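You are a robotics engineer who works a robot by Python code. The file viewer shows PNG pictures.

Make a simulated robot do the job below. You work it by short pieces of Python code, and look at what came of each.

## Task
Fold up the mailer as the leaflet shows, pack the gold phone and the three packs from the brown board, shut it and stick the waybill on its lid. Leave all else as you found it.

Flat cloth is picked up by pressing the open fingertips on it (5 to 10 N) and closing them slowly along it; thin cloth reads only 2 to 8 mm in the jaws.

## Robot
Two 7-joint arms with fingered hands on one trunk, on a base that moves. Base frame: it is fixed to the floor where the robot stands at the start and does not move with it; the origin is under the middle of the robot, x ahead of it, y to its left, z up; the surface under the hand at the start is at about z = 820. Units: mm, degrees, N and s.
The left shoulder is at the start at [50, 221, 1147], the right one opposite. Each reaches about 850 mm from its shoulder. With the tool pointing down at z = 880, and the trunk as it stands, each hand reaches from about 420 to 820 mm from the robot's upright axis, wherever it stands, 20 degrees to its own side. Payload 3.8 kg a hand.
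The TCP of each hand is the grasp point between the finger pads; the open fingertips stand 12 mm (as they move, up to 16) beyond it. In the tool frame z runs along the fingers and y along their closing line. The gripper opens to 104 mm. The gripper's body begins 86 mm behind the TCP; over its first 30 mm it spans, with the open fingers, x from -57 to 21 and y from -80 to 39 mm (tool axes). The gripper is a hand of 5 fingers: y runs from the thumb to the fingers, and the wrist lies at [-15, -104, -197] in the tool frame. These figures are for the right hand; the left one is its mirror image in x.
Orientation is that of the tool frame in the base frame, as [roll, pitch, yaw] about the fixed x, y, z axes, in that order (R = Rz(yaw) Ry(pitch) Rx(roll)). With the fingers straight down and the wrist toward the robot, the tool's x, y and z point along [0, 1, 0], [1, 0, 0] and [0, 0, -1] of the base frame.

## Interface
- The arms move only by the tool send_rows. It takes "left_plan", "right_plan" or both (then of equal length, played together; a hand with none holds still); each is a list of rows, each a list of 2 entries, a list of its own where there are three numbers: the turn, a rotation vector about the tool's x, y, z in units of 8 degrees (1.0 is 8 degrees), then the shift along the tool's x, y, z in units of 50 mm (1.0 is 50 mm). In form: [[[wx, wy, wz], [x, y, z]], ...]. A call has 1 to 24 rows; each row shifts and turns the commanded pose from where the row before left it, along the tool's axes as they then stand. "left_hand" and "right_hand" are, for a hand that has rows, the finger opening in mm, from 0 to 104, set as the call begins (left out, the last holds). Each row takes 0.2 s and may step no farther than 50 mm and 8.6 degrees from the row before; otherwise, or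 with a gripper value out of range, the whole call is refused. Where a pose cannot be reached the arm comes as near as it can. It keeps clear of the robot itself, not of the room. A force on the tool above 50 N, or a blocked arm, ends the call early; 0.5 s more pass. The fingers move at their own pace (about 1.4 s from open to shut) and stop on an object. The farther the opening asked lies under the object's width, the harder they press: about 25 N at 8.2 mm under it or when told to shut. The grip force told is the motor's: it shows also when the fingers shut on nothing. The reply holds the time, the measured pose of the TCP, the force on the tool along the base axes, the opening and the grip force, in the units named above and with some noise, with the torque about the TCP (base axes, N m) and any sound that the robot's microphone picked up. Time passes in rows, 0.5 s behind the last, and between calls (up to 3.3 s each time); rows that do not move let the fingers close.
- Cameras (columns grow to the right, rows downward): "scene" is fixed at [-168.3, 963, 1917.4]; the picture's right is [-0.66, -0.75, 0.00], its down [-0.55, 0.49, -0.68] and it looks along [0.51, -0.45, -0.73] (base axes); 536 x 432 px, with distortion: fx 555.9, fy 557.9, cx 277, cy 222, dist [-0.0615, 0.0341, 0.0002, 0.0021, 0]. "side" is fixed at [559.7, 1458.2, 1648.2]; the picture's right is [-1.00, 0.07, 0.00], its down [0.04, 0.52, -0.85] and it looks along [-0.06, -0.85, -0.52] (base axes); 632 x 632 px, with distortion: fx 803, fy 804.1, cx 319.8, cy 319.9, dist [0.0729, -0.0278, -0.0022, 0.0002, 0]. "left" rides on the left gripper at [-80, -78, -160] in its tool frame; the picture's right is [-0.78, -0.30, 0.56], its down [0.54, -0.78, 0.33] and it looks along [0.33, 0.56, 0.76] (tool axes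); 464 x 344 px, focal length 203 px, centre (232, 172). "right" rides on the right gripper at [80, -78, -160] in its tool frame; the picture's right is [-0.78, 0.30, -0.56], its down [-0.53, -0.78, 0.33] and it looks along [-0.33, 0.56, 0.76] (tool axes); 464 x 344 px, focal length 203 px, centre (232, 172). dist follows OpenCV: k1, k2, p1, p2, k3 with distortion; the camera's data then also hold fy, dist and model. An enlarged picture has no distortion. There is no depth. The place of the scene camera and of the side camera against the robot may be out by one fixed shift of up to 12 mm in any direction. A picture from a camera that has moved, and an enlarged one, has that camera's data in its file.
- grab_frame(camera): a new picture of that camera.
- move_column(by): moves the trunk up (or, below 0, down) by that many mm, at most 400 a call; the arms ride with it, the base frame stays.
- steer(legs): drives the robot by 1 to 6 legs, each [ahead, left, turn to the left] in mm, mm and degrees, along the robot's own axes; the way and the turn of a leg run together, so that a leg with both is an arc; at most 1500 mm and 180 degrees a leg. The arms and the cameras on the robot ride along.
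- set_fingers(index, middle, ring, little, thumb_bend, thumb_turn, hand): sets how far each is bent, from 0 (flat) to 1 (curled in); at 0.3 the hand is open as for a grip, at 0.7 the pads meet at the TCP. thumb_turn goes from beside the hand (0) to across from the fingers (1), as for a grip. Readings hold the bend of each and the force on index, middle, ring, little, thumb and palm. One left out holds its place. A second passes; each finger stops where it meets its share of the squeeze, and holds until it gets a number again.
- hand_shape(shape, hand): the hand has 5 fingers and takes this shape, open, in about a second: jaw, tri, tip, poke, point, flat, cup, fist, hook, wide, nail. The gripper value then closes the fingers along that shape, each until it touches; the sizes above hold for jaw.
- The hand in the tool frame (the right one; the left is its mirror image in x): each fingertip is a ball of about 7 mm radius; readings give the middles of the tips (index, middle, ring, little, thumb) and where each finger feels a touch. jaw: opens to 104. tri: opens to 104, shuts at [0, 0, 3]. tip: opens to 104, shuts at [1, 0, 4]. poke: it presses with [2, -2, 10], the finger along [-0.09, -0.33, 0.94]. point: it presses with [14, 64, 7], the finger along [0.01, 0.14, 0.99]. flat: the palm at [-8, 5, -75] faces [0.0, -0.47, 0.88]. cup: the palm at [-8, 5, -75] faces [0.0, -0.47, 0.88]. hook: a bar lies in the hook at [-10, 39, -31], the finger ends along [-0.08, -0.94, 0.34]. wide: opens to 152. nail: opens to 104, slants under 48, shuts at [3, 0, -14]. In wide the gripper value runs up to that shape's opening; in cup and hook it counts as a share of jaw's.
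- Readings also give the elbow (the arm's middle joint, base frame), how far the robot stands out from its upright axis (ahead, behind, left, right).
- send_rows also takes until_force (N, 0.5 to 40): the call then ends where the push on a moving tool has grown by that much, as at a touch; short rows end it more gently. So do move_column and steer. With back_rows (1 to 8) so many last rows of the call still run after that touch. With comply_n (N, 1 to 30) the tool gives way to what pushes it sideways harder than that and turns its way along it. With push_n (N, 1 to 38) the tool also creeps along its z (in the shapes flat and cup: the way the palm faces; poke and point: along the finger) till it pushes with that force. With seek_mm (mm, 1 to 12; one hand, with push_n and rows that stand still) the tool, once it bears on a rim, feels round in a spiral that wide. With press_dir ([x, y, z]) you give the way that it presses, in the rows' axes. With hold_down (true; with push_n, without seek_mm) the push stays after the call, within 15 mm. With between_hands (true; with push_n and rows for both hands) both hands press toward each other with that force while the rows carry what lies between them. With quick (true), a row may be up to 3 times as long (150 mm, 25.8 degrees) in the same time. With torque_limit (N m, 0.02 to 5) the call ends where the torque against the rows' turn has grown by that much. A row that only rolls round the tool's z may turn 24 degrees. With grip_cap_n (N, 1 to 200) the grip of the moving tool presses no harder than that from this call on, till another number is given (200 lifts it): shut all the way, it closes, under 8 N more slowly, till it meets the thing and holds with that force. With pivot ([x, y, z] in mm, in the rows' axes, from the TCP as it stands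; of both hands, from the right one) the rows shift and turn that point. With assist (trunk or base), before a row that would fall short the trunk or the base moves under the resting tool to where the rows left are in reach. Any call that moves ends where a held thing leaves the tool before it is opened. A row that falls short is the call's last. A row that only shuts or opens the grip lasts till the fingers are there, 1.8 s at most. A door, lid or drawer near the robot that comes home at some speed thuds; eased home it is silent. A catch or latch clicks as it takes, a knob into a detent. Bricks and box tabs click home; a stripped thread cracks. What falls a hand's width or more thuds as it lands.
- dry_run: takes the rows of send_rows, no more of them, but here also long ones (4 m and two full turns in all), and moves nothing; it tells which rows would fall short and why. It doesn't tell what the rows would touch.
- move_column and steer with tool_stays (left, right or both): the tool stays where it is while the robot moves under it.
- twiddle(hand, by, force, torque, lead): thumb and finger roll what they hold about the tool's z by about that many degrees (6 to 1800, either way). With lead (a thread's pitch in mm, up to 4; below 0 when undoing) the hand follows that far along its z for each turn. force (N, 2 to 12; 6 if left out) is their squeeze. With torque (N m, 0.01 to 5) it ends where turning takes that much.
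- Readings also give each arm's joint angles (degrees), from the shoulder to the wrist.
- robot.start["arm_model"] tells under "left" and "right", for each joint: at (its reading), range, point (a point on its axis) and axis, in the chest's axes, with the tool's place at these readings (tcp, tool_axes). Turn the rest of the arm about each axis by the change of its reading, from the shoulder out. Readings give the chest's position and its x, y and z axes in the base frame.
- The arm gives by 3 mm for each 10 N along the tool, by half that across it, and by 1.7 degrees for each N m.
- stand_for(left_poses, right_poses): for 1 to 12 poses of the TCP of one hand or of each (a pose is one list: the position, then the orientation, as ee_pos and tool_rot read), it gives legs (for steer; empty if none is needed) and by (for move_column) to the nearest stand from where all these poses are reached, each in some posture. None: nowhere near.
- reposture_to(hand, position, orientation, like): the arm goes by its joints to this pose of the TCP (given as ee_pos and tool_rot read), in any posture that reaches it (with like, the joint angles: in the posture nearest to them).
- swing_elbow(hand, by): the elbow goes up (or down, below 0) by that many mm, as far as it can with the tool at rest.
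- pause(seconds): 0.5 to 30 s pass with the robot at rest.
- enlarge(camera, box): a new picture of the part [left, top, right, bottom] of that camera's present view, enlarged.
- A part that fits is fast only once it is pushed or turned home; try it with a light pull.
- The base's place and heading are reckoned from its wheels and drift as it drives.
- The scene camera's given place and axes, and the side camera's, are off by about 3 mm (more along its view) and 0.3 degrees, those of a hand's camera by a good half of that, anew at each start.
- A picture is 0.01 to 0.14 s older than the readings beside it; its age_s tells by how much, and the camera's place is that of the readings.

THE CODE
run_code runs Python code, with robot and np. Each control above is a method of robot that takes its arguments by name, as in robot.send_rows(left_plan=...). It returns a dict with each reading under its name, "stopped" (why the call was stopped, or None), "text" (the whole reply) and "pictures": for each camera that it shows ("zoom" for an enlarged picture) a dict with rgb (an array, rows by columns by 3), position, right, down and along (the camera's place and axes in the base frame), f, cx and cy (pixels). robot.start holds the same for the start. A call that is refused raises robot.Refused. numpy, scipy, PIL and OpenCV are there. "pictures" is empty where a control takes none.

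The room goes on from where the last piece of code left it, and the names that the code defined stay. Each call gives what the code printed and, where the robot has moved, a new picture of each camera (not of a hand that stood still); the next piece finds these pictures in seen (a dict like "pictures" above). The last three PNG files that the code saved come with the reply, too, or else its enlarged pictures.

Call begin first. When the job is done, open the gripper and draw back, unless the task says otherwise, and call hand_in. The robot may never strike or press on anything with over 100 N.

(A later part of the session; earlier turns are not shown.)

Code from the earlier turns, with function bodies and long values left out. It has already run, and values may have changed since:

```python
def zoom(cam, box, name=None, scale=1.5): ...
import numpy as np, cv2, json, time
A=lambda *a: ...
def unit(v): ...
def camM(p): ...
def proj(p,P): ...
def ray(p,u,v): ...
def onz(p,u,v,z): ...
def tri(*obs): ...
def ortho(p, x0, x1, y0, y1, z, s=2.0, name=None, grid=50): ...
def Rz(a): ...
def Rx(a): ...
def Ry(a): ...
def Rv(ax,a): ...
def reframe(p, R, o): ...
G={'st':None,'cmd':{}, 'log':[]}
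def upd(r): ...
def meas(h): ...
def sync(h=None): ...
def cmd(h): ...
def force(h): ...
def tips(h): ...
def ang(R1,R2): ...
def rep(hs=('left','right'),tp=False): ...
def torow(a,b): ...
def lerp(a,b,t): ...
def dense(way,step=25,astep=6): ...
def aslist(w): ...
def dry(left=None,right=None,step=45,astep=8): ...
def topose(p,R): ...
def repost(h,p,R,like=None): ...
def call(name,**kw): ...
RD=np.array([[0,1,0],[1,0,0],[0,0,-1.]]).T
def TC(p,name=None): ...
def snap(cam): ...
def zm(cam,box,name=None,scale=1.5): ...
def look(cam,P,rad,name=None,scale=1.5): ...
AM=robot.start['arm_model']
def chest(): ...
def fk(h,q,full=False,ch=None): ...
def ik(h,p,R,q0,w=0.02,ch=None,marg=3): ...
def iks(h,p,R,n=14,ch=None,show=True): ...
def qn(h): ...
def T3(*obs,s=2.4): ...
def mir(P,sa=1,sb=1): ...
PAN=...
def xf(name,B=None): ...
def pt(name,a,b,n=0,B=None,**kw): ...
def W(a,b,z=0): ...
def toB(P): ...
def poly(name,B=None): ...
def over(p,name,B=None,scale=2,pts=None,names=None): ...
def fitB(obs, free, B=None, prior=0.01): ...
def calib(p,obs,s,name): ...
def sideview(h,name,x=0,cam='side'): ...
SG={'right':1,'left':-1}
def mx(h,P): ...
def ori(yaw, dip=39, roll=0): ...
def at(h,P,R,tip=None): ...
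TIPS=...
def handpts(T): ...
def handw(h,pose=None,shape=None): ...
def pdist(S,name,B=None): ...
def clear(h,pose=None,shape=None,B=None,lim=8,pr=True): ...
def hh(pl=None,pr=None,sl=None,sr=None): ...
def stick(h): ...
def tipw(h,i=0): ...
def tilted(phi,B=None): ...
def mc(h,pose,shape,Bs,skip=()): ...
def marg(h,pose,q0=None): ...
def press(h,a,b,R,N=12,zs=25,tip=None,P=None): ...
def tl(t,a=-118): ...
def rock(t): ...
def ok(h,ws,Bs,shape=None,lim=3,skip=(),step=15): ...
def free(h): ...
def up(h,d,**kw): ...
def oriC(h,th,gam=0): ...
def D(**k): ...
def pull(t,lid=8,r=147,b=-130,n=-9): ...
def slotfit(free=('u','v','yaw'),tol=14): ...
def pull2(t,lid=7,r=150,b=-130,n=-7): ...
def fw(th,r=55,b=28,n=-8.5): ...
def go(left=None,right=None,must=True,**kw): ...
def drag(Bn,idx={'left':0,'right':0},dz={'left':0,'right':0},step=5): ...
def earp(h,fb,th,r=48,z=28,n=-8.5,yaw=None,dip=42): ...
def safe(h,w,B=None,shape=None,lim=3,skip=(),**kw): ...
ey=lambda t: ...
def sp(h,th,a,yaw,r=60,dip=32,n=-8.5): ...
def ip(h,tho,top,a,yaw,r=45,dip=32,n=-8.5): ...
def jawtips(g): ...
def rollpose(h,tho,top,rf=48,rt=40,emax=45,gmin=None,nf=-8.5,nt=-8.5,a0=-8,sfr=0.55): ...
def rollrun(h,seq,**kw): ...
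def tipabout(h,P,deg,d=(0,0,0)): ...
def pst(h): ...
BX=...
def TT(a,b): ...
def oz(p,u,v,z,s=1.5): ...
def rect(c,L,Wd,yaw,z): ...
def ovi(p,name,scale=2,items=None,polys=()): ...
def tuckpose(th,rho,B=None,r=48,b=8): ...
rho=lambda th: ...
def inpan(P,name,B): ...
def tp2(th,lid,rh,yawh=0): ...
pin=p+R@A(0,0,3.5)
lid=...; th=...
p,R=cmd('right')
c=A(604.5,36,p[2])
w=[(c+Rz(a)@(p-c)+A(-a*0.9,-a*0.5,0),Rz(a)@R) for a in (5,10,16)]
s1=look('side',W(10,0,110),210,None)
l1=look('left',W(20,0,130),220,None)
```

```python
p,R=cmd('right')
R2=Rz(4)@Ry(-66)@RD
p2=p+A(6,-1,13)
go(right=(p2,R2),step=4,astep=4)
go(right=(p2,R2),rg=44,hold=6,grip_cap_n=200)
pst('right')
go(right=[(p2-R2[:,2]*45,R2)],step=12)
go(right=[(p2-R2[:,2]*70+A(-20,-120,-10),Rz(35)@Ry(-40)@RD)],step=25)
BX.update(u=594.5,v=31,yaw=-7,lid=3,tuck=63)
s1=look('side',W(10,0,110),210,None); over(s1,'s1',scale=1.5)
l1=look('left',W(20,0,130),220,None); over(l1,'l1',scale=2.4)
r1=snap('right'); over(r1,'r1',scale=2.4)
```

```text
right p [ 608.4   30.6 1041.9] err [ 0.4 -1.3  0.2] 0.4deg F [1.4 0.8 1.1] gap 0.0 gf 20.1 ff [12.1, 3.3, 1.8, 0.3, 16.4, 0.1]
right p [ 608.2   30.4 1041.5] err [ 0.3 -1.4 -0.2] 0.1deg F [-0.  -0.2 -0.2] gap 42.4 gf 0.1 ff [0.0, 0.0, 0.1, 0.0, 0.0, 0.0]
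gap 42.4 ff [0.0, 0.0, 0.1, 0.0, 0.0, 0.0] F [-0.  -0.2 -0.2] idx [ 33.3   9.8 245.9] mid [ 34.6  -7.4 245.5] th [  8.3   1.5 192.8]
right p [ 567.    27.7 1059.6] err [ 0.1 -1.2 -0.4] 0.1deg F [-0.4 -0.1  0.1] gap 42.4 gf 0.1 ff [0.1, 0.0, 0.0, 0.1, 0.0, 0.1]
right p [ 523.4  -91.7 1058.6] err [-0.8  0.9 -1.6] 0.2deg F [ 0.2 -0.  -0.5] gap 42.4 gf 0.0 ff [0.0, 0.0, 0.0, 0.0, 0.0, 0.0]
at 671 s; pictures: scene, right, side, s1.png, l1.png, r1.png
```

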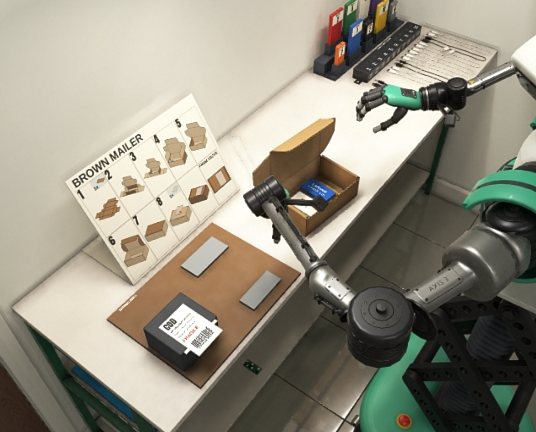

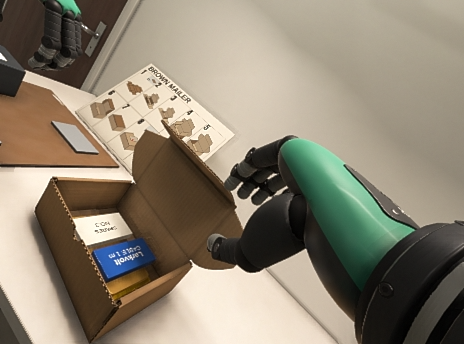

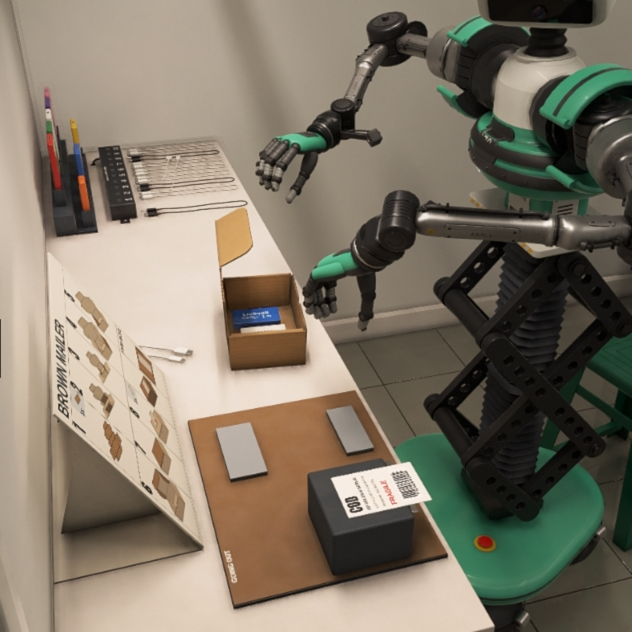

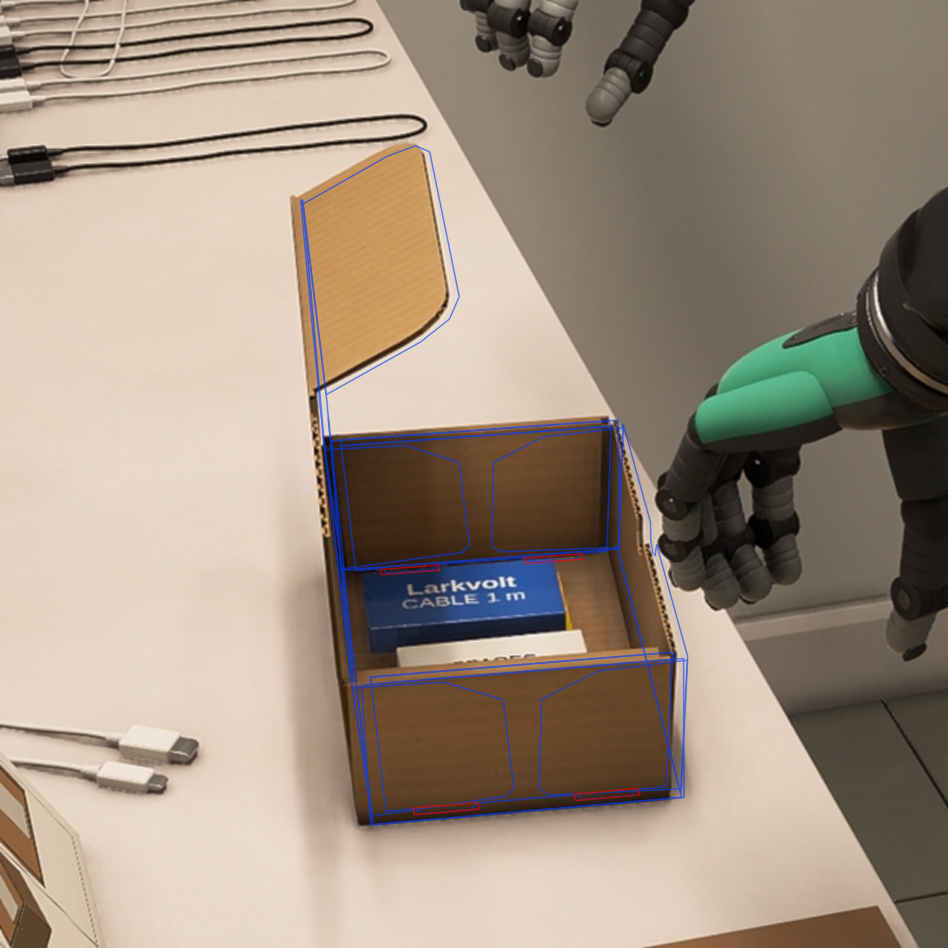

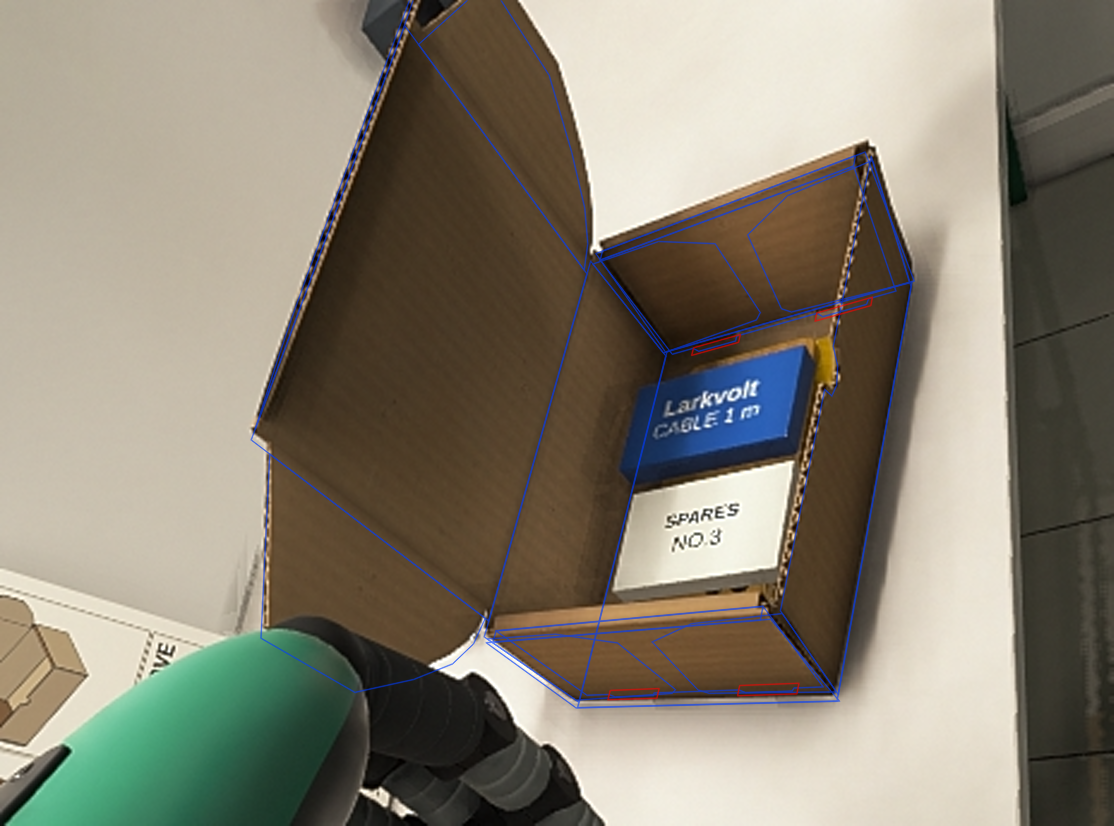

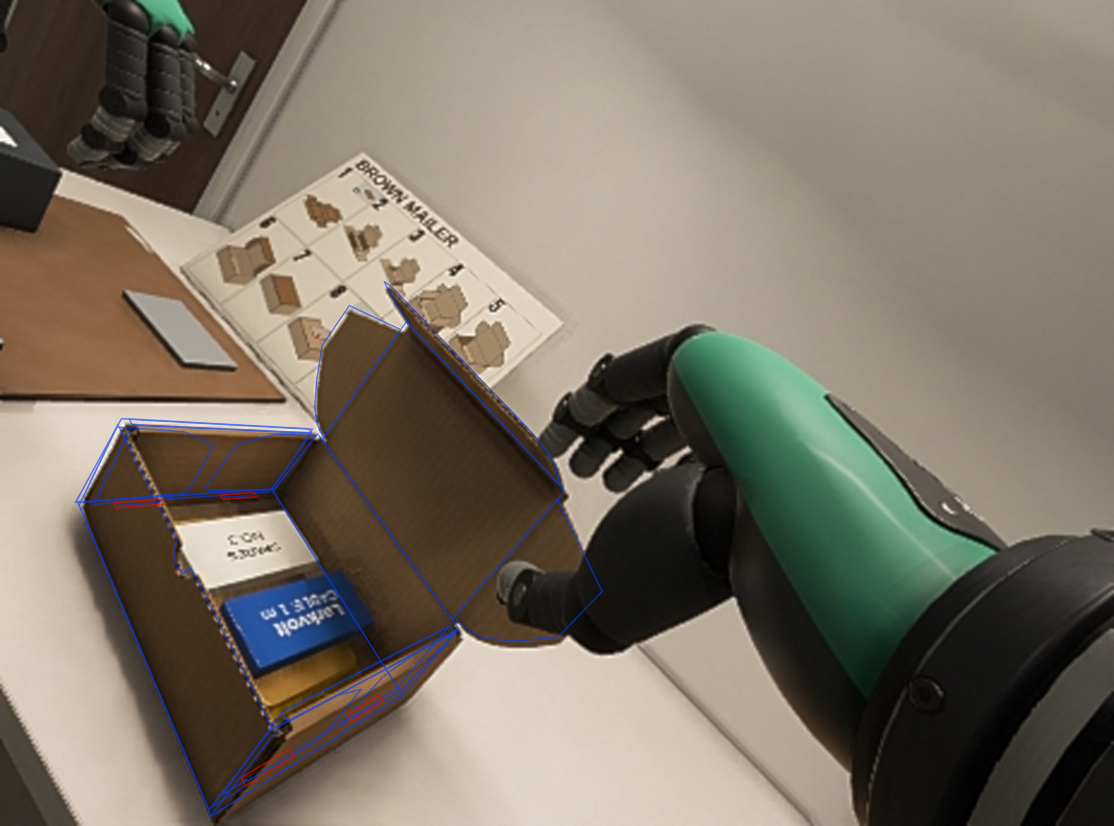

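```python
BX.update(u=595,v=27.5,yaw=-7.3,B=86,lid=3,tuck=63)
def tiptips(g):
    y=g/2+7; return [[1.3,y,3.5],[-8.6,-4,-44.5],[-24.9,-6.7,-52.6],[-37.1,-9,-57],[0,-y,3]]
def oriW(h,gam,dl,yaw=None):
    s=-SG[h]; g=np.radians(gam); z=A(np.sin(g),-s*np.cos(g),0); y=A(np.cos(g),s*np.sin(g),0)
    z=z*np.cos(np.radians(dl))-A(0,0,np.sin(np.radians(dl)))
    return Rz(BX['yaw'] if yaw is None else yaw)@np.array([np.cross(y,z),y,z]).T
def wingpose(h,th,lid,gam,dl,s0=85,r=44,B=None):
    s=-SG[h]; nm='wL' if h=='left' else 'wR'; B=dict(B or BX,lid=lid); B[nm]=th
    R=oriW(h,gam,dl); return (pt(nm,137.5+s0,s*(97+r),0,B)-R@A(0,0,3.5),R)
TIPS['tip']=tiptips(3)
seq=[(0,3,20),(20,3,40),(45,3,55),(70,3,62),(93,3,66),(93,20,66),(93,35,66),(93,50,66)]
for dl in (10,25):
  print('dl',dl)
  q={h:qn(h) for h in SG}
  for th,lid,gam in seq:
    o=[]
    for h in ('left','right'):
        P=wingpose(h,th,lid,gam,dl); e,m,q[h]=marg(h,P,q[h]); o+=[float(e),m,mc(h,P,'tip',[D(wL=th,wR=th,lid=lid)],skip=('wL','wR')) ]
        S_=handw(h,P,'tip'); o.append(min((round(float(pdist(S_,k,D(wL=th,wR=th,lid=lid)).min()),1),k) for k in PAN if k not in('wL','wR')))
    print(th,lid,gam,o,hh(wingpose('left',th,lid,gam,dl),wingpose('right',th,lid,gam,dl),'tip','tip'))
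  print(q)
```

```text
dl 10
0 3 20 [0.0, 13, (-0.5, 'wL', 'thumb'), (33.6, 'lid'), 0.0, 39, (-0.5, 'wR', 'thumb'), (33.6, 'lid')] (262.1, 'thumb', 'thumb')
20 3 40 [0.0, 14, (-0.5, 'wL', 'thumb'), (33.6, 'lid'), 0.0, 34, (-0.5, 'wR', 'thumb'), (33.6, 'lid')] (251.5, 'thumb', 'thumb')
45 3 55 [0.0, 19, (-0.2, 'wL', 'thumb'), (35.1, 'lid'), 0.0, 28, (-0.2, 'wR', 'thumb'), (35.1, 'lid')] (227.9, 'thumb', 'thumb')
70 3 62 [0.0, 23, (-0.5, 'wL', 'thumb'), (35.2, 'lid'), 0.0, 24, (-0.5, 'wR', 'thumb'), (35.2, 'lid')] (148.3, 'wrist', 'wrist')
93 3 66 [0.0, 26, (-6.2, 'wL', 'thumb'), (32.5, 'lid'), 0.0, 22, (-6.2, 'wR', 'thumb'), (32.5, 'lid')] (82.1, 'wrist', 'wrist')
93 20 66 [0.0, 30, (-6.7, 'wL', 'thumb'), (28.1, 'oL'), 0.0, 18, (-6.7, 'wR', 'thumb'), (28.5, 'oR')] (82.1, 'wrist', 'wrist')
93 35 66 [0.0, 33, (-8.1, 'wL', 'thumb'), (9.1, 'oL'), 0.0, 14, (-8.1, 'wR', 'thumb'), (9.4, 'oR')] (82.1, 'wrist', 'wrist')
93 50 66 [0.0, 37, (-8.5, 'oL', 'lit'), (-8.5, 'oL'), 0.0, 9, (-6.9, 'wR', 'thumb'), (-6.2, 'oR')] (82.1, 'wrist', 'wrist')
{'right': array([ -4.,   5., -34., 104., -77., -56., 163.]), 'left': array([ 15.,  33., -52., 106., 126.,  58.,  -7.])}
dl 25
0 3 20 [0.0, 20, (-0.6, 'wL', 'thumb'), (33.6, 'lid'), 0.0, 12, (-0.6, 'wR', 'thumb'), (33.6, 'lid')] (262.0, 'thumb', 'thumb')
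20 3 40 [0.1, 3, (-0.6, 'wL', 'thumb'), (33.6, 'lid'), 0.0, 6, (-0.6, 'wR', 'thumb'), (33.6, 'lid')] (251.5, 'thumb', 'thumb')
45 3 55 [11.6, 3, (-0.2, 'wL', 'thumb'), (35.1, 'lid'), 0.0, 4, (-0.2, 'wR', 'thumb'), (35.1, 'lid')] (206.1, 'cam', 'cam')
70 3 62 [0.0, 4, (-0.3, 'wL', 'thumb'), (34.9, 'lid'), 0.0, 3, (-0.3, 'wR', 'thumb'), (34.9, 'lid')] (137.0, 'wrist', 'wrist')
93 3 66 [0.0, 10, (-6.0, 'wL', 'thumb'), (32.1, 'lid'), 0.0, 3, (-6.0, 'wR', 'thumb'), (32.1, 'lid')] (72.4, 'wrist', 'wrist')
93 20 66 [0.0, 13, (-7.1, 'wL', 'thumb'), (32.0, 'lid'), 0.0, 3, (-7.1, 'wR', 'thumb'), (32.0, 'lid')] (72.4, 'wrist', 'wrist')
93 35 66 [0.0, 16, (-6.5, 'wL', 'thumb'), (21.2, 'tuck'), 0.0, 3, (-6.5, 'wR', 'thumb'), (21.2, 'tuck')] (72.4, 'wrist', 'wrist')
93 50 66 [0.0, 19, (-5.6, 'wL', 'thumb'), (1.6, 'oL'), 0.0, 3, (-5.6, 'wR', 'thumb'), (2.5, 'oR')] (72.4, 'wrist', 'wrist')
{'right': array([ 40.,  32., -78., 110., -28., -96., 169.]), 'left': array([ 13.,  29., -44., 112., 144.,  62., -36.])}
at 671 s; pictures: none, as the robot has not moved
```

```python
def pathmarg(h,poses,q0):
    q=np.array(q0,float); out=[]; ms=[]
    for P in poses:
        q,e=ik(h,P[0],P[1],q); rg=np.array(AM[h]['range']); ms.append(min(np.min(np.minimum(q-rg[:,0],rg[:,1]-q)),100 if e<1 else -e)); out.append(q.round(0))
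    return round(float(min(ms)),0),out[0],out[-1]
seq=[(0,3,20),(10,3,32),(20,3,42),(45,3,56),(70,3,65),(93,3,70),(93,20,70),(93,35,70),(93,45,70)]
rng=np.random.default_rng(0)
for h in ('left','right'):
  for dl in (5,15):
    poses=[wingpose(h,th,lid,gam,dl,r=48) for th,lid,gam in seq]; res=[]
    for k in range(8):
        rg=np.array(AM[h]['range']); q0=rg[:,0]+(rg[:,1]-rg[:,0])*(0.15+0.7*rng.random(7)); q0[:4]=[40,40,-50,90]
        res.append(pathmarg(h,poses,q0))
    res.sort(key=lambda x:-x[0]); print(h,dl)
    for r_ in res[:4]: print('  ',r_)
print(qn('left'),qn('right'))
```

```text
left 5
   (18.0, array([ 70.,  48., -99.,  73.,  55.,  28., 110.]), array([ 50.,  39., -95., 103., 139.,  83.,  18.]))
   (5.0, array([ 43.,  43., -54.,  73.,  -9.,  20., 150.]), array([ -5.,   6., -24., 103., -78., -35., 167.]))
   (5.0, array([  70.,   48.,  -98.,   73., -125.,  -28.,  -70.]), array([  53.,   38.,  -98.,  103.,  -39.,  -84., -161.]))
   (3.0, array([  63.,   48.,  -88.,   73., -136.,  -25.,  -64.]), array([  49.,   39.,  -93.,  103.,  -42.,  -82., -163.]))
left 15
   (17.0, array([ 64.,  51., -84.,  78.,  22.,  13., 131.]), array([  6.,  22., -39., 108., -53., -55., 155.]))
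   (10.0, array([ 42.,  44., -49.,  78., 128., -17.,   6.]), array([ 38.,  40., -77., 108., 143.,  77.,  -2.]))
   (9.0, array([ 49.,  48., -62.,  78., 152., -13., -11.]), array([ 30.,  38., -68., 108., 139.,  73.,  -7.]))
   (3.0, array([ 28.,  28., -18.,  78.,  91., -34.,  20.]), array([-12., -20.,  -9., 108., -58., -20., 118.]))
right 5
   (30.0, array([ 25.,  49., -42.,  95.,  99.,   7.,  39.]), array([ 19.,  22., -61.,  99., 118.,  84.,  -1.]))
   (30.0, array([ 19.,  43., -32.,  95., 123.,   1.,   8.]), array([  9.,  16., -50.,  99., 109.,  75.,  -5.]))
   (29.0, array([ 28.,  51., -47.,  95.,  99.,  10.,  42.]), array([ 21.,  23., -64.,  99., 120.,  86.,   0.]))
   (3.0, array([  50.,   58.,  -78.,   95.,  -76.,  -23., -129.]), array([  51.,   28.,  -97.,   99.,  -35., -104., -164.]))
right 15
   (14.0, array([ 27.,  51., -42.,  99.,   4., -11., 132.]), array([  4.,  10., -42., 105., -66., -71., 158.]))
   (12.0, array([ 42.,  58., -62.,  99., 148.,  14.,  -2.]), array([ 30.,  27., -71., 105., 136.,  94.,  -7.]))
   (12.0, array([ 28.,  52., -44.,  99.,  -2., -11., 139.]), array([  8.,  14., -46., 105., -63., -76., 160.]))
   (7.0, array([ 32.,  54., -50.,  99., -14., -11., 154.]), array([ 16.,  21., -56., 105., -55., -84., 165.]))
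[ 77.6  75.8 -76.2 103.5 108.4 -59.1 -39.4] [  99.8   77.3 -115.2  134.3  -13.6  -23.    96.6]
at 671 s; pictures: none, as the robot has not moved
```

```python
DL=8
for h in ('left','right'): call('hand_shape',shape='tip',hand=h)
sync()
pre={}
for h,like in (('right',[25,49,-42,95,100,25,30]),('left',[45,45,-60,85,105,25,35])):
    s=-SG[h]; R=oriW(h,45,DL); p=W(-20,s*270,230)
    q,e=ik(h,p,R,np.array(like,float)); print(h,p,q.round(0),e)
    pre[h]=(p,R,q)
# step the right hand away from the box first
p,R=meas('right'); safe('right',[(A(500,-260,1060),R)],shape='tip',step=35)
for h in ('right','left'):
    repost(h,pre[h][0],pre[h][1],like=[float(x) for x in pre[h][2]]); print(qn(h))
```

```text
right [ 540.9 -237.8 1050.5] [ 17.  87. -48. 133. 142.  50.  19.] 0.01960107119961269
left [ 609.5  297.9 1050.5] [ 41.  81. -63. 112. 126.  22.  36.] 0.016036610709902217
clear right (78.7, 'tuck', 'idx', 0, 12)
right p [ 497.1 -259.2 1062.4] err [-2.9  0.8  2.4] 0.0deg F [ 0.9 -0.4 -0.2] gap 102.2 gf 0.2 ff [0.0, 0.0, 0.0, 0.0, 0.0, 0.0]
right p [ 540.6 -238.4 1048.8] err [0. 0. 0.] 0.0deg F [ 0.3  0.6 -0.7] gap 102.3 gf 0.0 ff [0.1, 0.1, 0.1, 0.1, 0.1, 0.1]
   tips [[578.4, -282.0, 1048.4], [499.4, -264.7, 1046.6], [490.7, -269.0, 1031.2], [482.7, -272.4, 1021.3], [506.4, -190.1, 1048.1]]
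   q [28.1, 88.8, -58.2, 134.1, 143.3, 50.8, 19.7] elbow [ 113.2 -490.4 1202.9]
[ 28.1  88.8 -58.2 134.1 143.3  50.8  19.7]
left p [ 609.   298.9 1051.2] err [0. 0. 0.] 0.0deg F [0.1 0.7 0.1] gap 98.1 gf 0.1 ff [0.0, 0.0, 0.0, 0.1, 0.0, 0.0]
   tips [[655.3, 332.9, 1050.7], [576.8, 334.5, 1049.1], [567.9, 339.5, 1034.2], [561.3, 346.6, 1024.0], [562.0, 261.6, 1050.8]]
   q [42.0, 81.6, -63.5, 112.9, 127.0, 21.6, 35.7] elbow [ 134.   528.7 1185.3]
[ 42.   81.6 -63.5 112.9 127.   21.6  35.7]
at 681 s; pictures: scene, right, left, side
```

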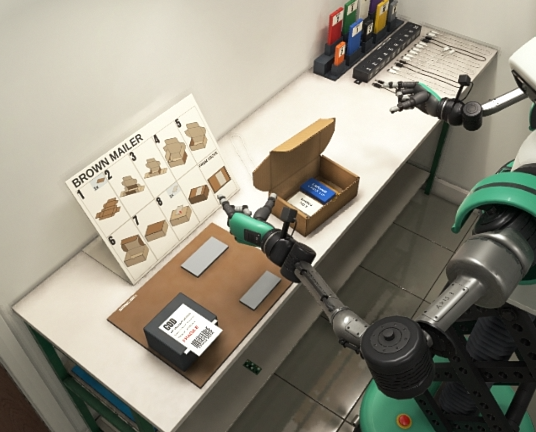

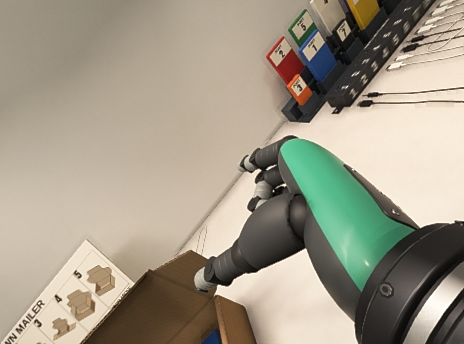

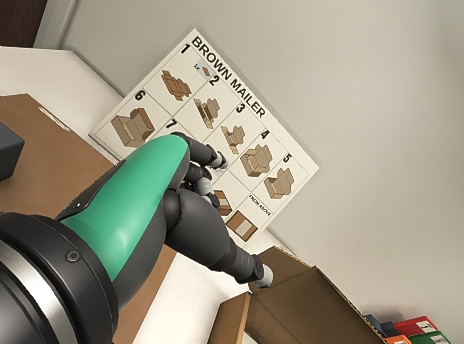

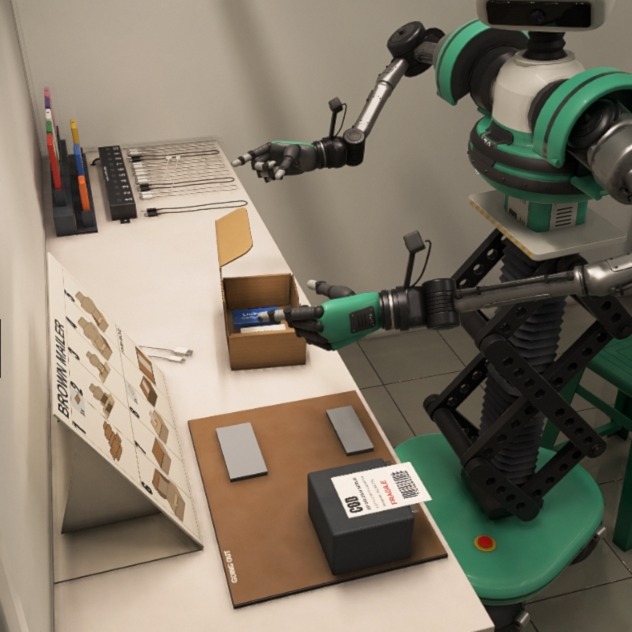

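```python
seq=[(0,3,20),(10,3,32),(20,3,42),(45,3,56),(70,3,65),(93,3,70),(93,20,70),(93,35,70),(93,42,70)]
WP={h:[wingpose(h,th,lid,gam,DL,r=47) for th,lid,gam in seq] for h in SG}
AP={h:[(WP[h][0][0]-WP[h][0][1][:,2]*80+A(0,0,20),WP[h][0][1]),(WP[h][0][0]-WP[h][0][1][:,2]*45,WP[h][0][1])] for h in SG}
print(dry(left=AP['left']+WP['left'][:6],right=AP['right']+WP['right'][:6]))
TIPS['tip']=tiptips(45)
for h in SG: ok(h,AP[h]+WP[h][:1],BX,'tip')
go(left=AP['left'],right=AP['right'],lg=45,rg=45,step=30)
l1=snap('left'); over(l1,'l1',scale=2.4)
r1=snap('right'); over(r1,'r1',scale=2.4)
```

```text
every row is in reach
left fingertips at the last pose, as now bent (base frame): [[608.0, 306.0, 977.0], [544.0, 259.0, 975.0], [533.0, 258.0, 960.0], [525.0, 260.0, 950.0], [576.0, 192.0, 977.0]]
right fingertips at the last pose, as now bent (base frame): [[634.0, 10.0, 979.0], [562.0, 44.0, 977.0], [551.0, 42.0, 962.0], [543.0, 40.0, 952.0], [584.0, 115.0, 978.0]]
clear right (7.7, 'wR', 'mid', 12, 13)
clear left (7.7, 'wL', 'mid', 12, 13)
left p [676.3 206.6 982.4] err [ 0.8 -1.3 -1. ] 0.3deg F [-0.2  0.1 -0.5] gap 43.0 gf 0.1 ff [0.0, 0.1, 0.0, 0.0, 0.0, 0.0]
right p [ 625.4 -168.3  984.9] err [-2.1 -1.   1.5] 0.1deg F [-0.3 -0.9  0.8] gap 45.7 gf 0.0 ff [0.0, 0.1, 0.0, 0.0, 0.1, 0.0]
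at 683 s; pictures: scene, right, left, side, l1.png, r1.png
```

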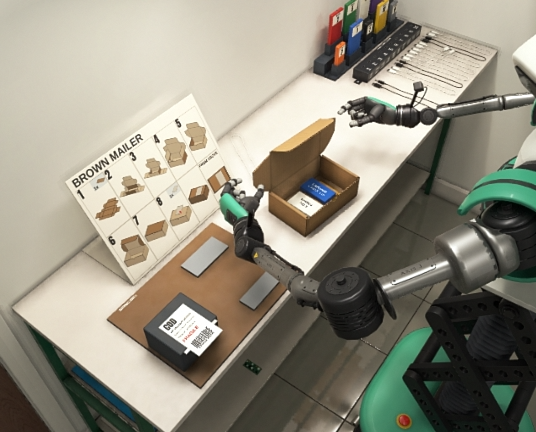

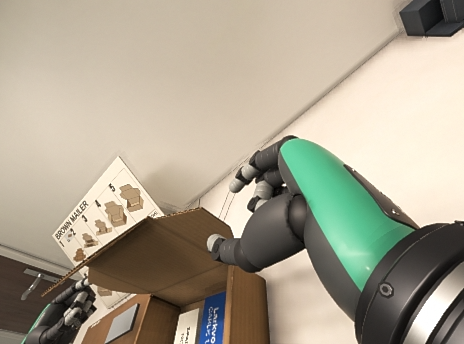

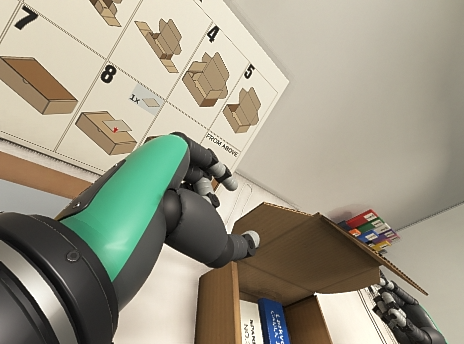

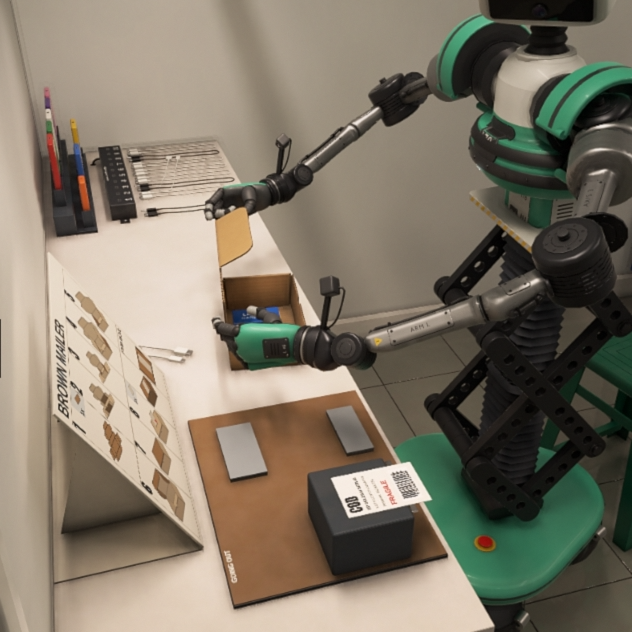

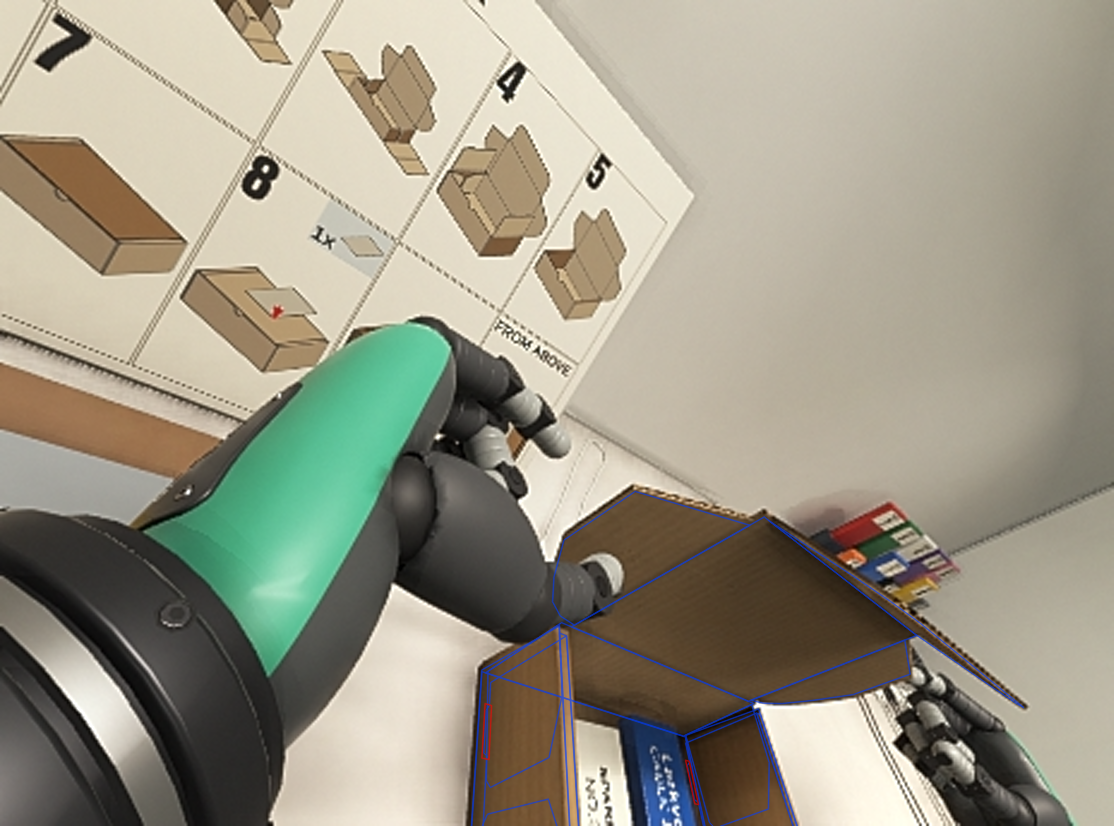

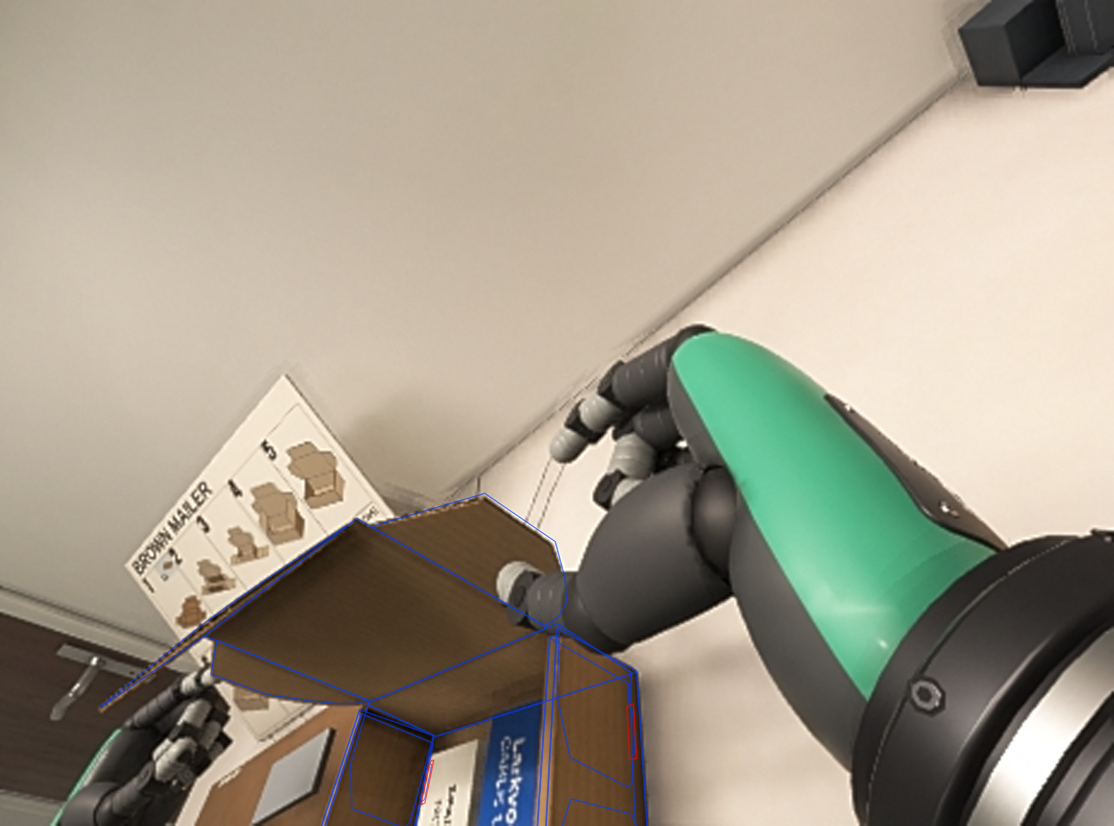

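```python
BX.update(v=BX['v']+1.3)
WP={h:[wingpose(h,th,lid,gam,DL,r=47) for th,lid,gam in seq] for h in SG}
go(left=WP['left'][0],right=WP['right'][0],step=10,hold=1)
go(left=WP['left'][0],right=WP['right'][0],lg=0,rg=0,hold=10,grip_cap_n=14)
for h,nm in (('left','wL'),('right','wR')):
    print(h,G['st'][h+'_fingertips'],G['st'][h+'_moment'],[inpan(tipw(h,i),nm,BX) for i in (0,4)])
l1=snap('left'); over(l1,'l1',scale=2.4)
r1=snap('right'); over(r1,'r1',scale=2.4)
```

```text
left p [684.3 167.2 977.9] err [-1.   1.5  0.8] 0.3deg F [-0.7 -0.7 -0.3] gap 43.0 gf 0.0 ff [0.0, 0.0, 0.1, 0.0, 0.0, 0.1]
right p [ 650.  -126.2  976.5] err [ 2.1  0.3 -0.6] 0.2deg F [-0.5  0.4 -0.8] gap 45.8 gf 0.1 ff [0.0, 0.0, 0.0, 0.1, 0.0, 0.1]
left p [686.8 166.3 975.6] err [ 1.5  0.6 -1.5] 0.2deg F [-0.9  0.1  1.1] gap 0.2 gf 14.2 ff [13.3, 0.0, 0.0, 0.0, 13.7, 0.0]
right p [ 647.  -125.7  975.5] err [-0.9  0.7 -1.6] 0.4deg F [-0.3  2.2 -0.5] gap 0.1 gf 13.8 ff [12.7, 0.1, 0.1, 0.1, 12.9, 0.1]
left [[-2.4, 3.2, 3.7], [8.7, -3.7, -53.7], [25.0, -6.7, -62.6], [36.3, -7.8, -66.2], [0.2, -9.0, 2.7]] [-0.04, 0.06, -0.09] [array([223.4, 145.4,  -4.5]), array([220.8, 142.5,   7.4])]
right [[0.7, 8.0, 4.0], [-9.6, -4.6, -51.1], [-25.0, -7.8, -59.0], [-36.1, -8.0, -65.1], [-0.3, -5.0, 2.9]] [-0.01, 0.05, 0.03] [array([ 221.7, -145.6,   -6.7]), array([ 220.5, -142.3,    5.9])]
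at 687 s; pictures: scene, right, left, side, l1.png, r1.png
```

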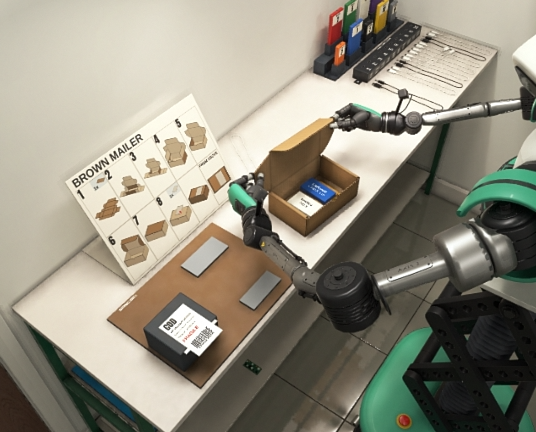

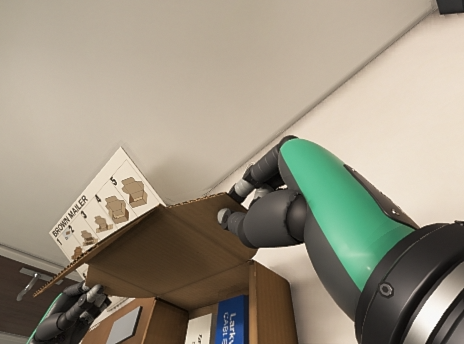

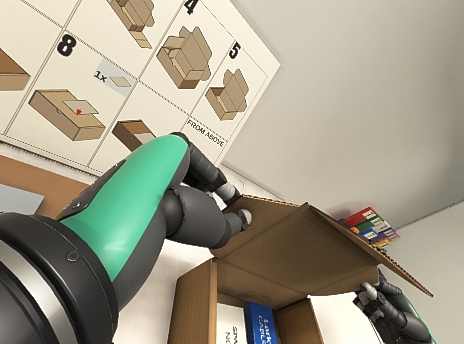

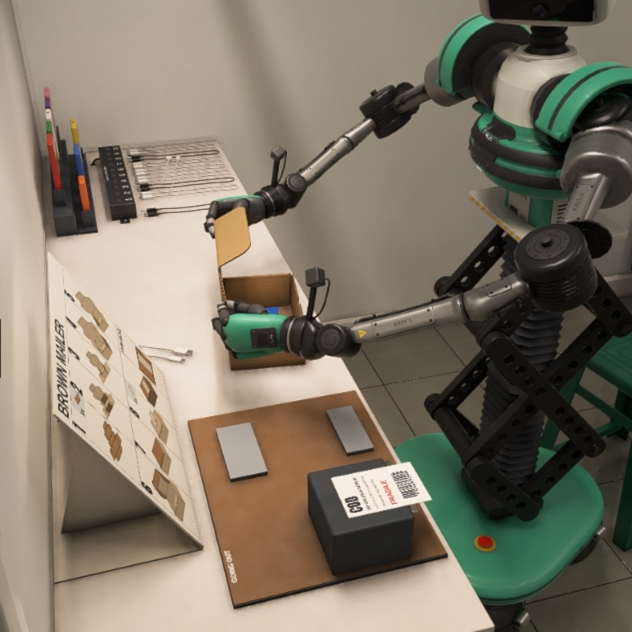

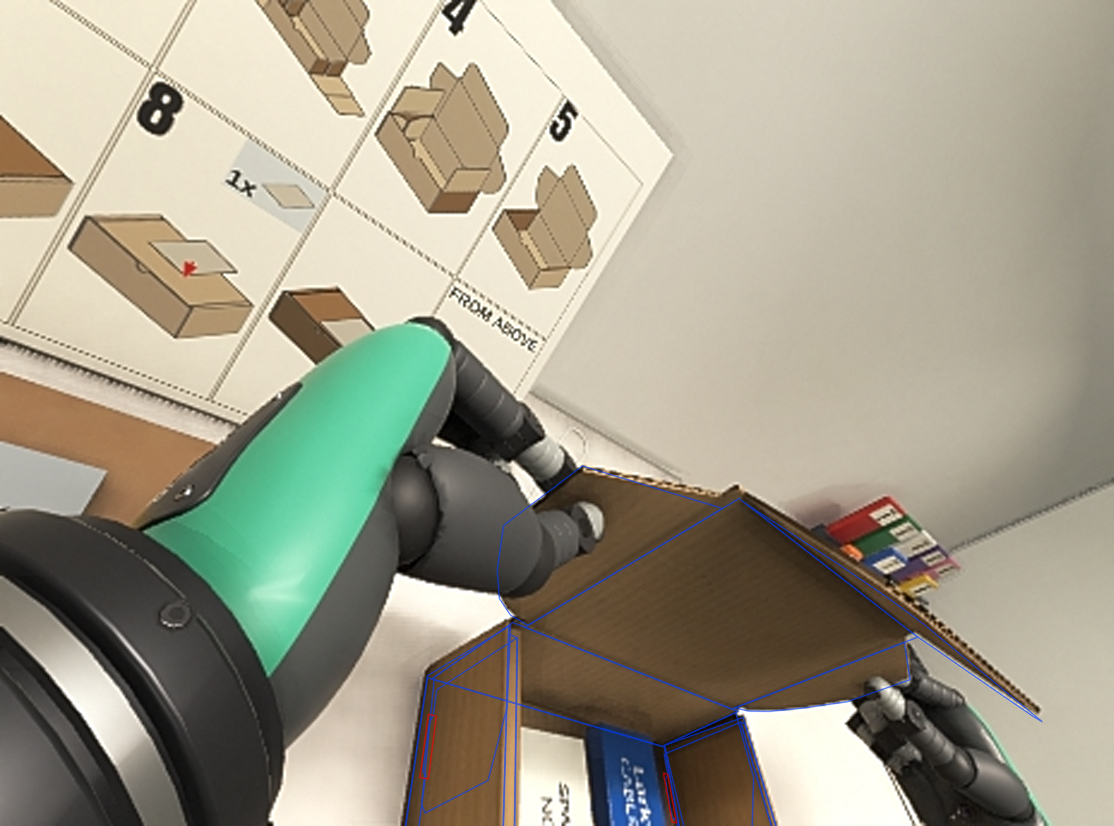

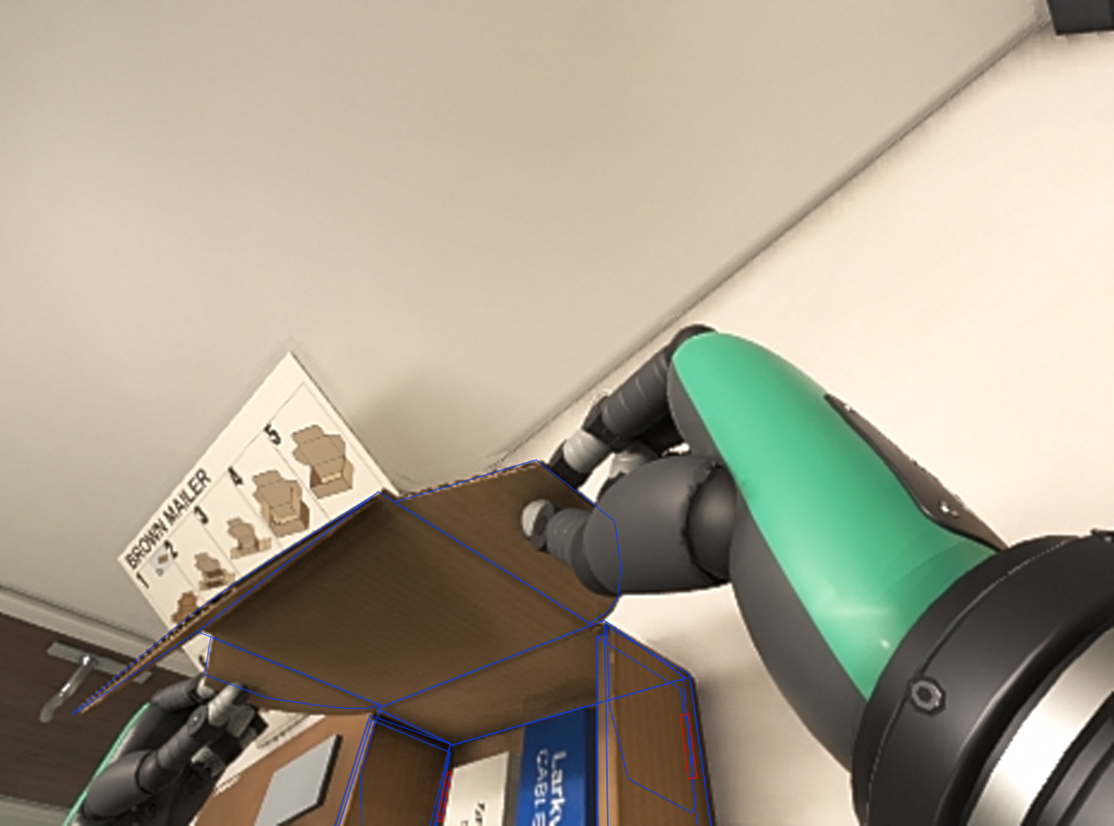

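```python
def wings(th,lid,gam,**kw):
    k=dict(step=5,astep=4); k.update(kw)
    go(left=wingpose('left',th,lid,gam,DL,r=47),right=wingpose('right',th,lid,gam,DL,r=47),**k)
    print('  ',th,lid,G['st']['left_moment'],G['st']['right_moment'])
    if max(np.linalg.norm(force(h)) for h in SG)>15: raise RuntimeError('force')
for th,lid,gam in [(8,2,31),(20,1,42),(32,1,50),(45,1,56)]: wings(th,lid,gam)
B1=D(wL=45,wR=45,lid=1)
l1=snap('left'); over(l1,'l1',B=B1,scale=2.4)
r1=snap('right'); over(r1,'r1',B=B1,scale=2.4)
c2=look('scene',W(10,0,110),220,None); over(c2,'c2',B=B1,scale=2)
```

```text
left p [679.5 165.  975.4] err [-0.2 -0.6 -1.9] 0.4deg F [ 0.2 -2.   0.6] gap 0.2 gf 14.6 ff [13.4, 0.0, 0.1, 0.1, 14.0, 0.0]
right p [ 641.4 -124.7  975.8] err [-1.   0.3 -1.5] 0.2deg F [-0.2  1.   0.3] gap 0.0 gf 14.4 ff [13.5, 0.0, 0.0, 0.1, 13.3, 0.0]
   8 2 [-0.02, 0.03, -0.11] [0.0, 0.03, 0.06]
left p [670.6 164.2 976.3] err [-0.2  0.2 -1.5] 0.4deg F [ 0.2 -1.4 -1.3] gap 0.2 gf 14.0 ff [15.0, 0.1, 0.1, 0.0, 16.3, 0.1]
right p [ 634.3 -120.   976.9] err [ 0.   1.2 -0.9] 0.4deg F [ 0.7  0.9 -1.2] gap 0.0 gf 14.6 ff [14.3, 0.0, 0.0, 0.0, 14.3, 0.0]
   20 1 [0.02, 0.01, -0.17] [0.01, 0.05, 0.13]
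left p [662.  160.1 977.2] err [ 0.9 -0.4 -1.1] 0.5deg F [-0.6  1.1 -0.8] gap 0.2 gf 13.8 ff [13.2, 0.0, 0.1, 0.1, 12.3, 0.1]
right p [ 624.5 -114.2  976.3] err [-1.3  1.2 -2. ] 0.5deg F [-1.1 -2.   1. ] gap 0.0 gf 14.1 ff [14.8, 0.1, 0.0, 0.1, 13.4, 0.0]
   32 1 [-0.03, 0.02, -0.04] [0.0, 0.01, 0.04]
left p [653.  155.3 977.7] err [ 1.2  0.5 -1. ] 0.3deg F [-0.   1.8 -0.9] gap 0.2 gf 13.8 ff [13.4, 0.0, 0.0, 0.0, 11.7, 0.0]
right p [ 616.3 -109.1  977.2] err [-1.9 -1.7 -1.5] 0.5deg F [ 0.5 -2.5 -1. ] gap 0.0 gf 13.4 ff [14.2, 0.0, 0.1, 0.1, 12.2, 0.0]
   45 1 [0.0, 0.03, -0.04] [-0.01, -0.01, 0.0]
at 692 s; pictures: scene, right, left, side, l1.png, r1.png, c2.png
```

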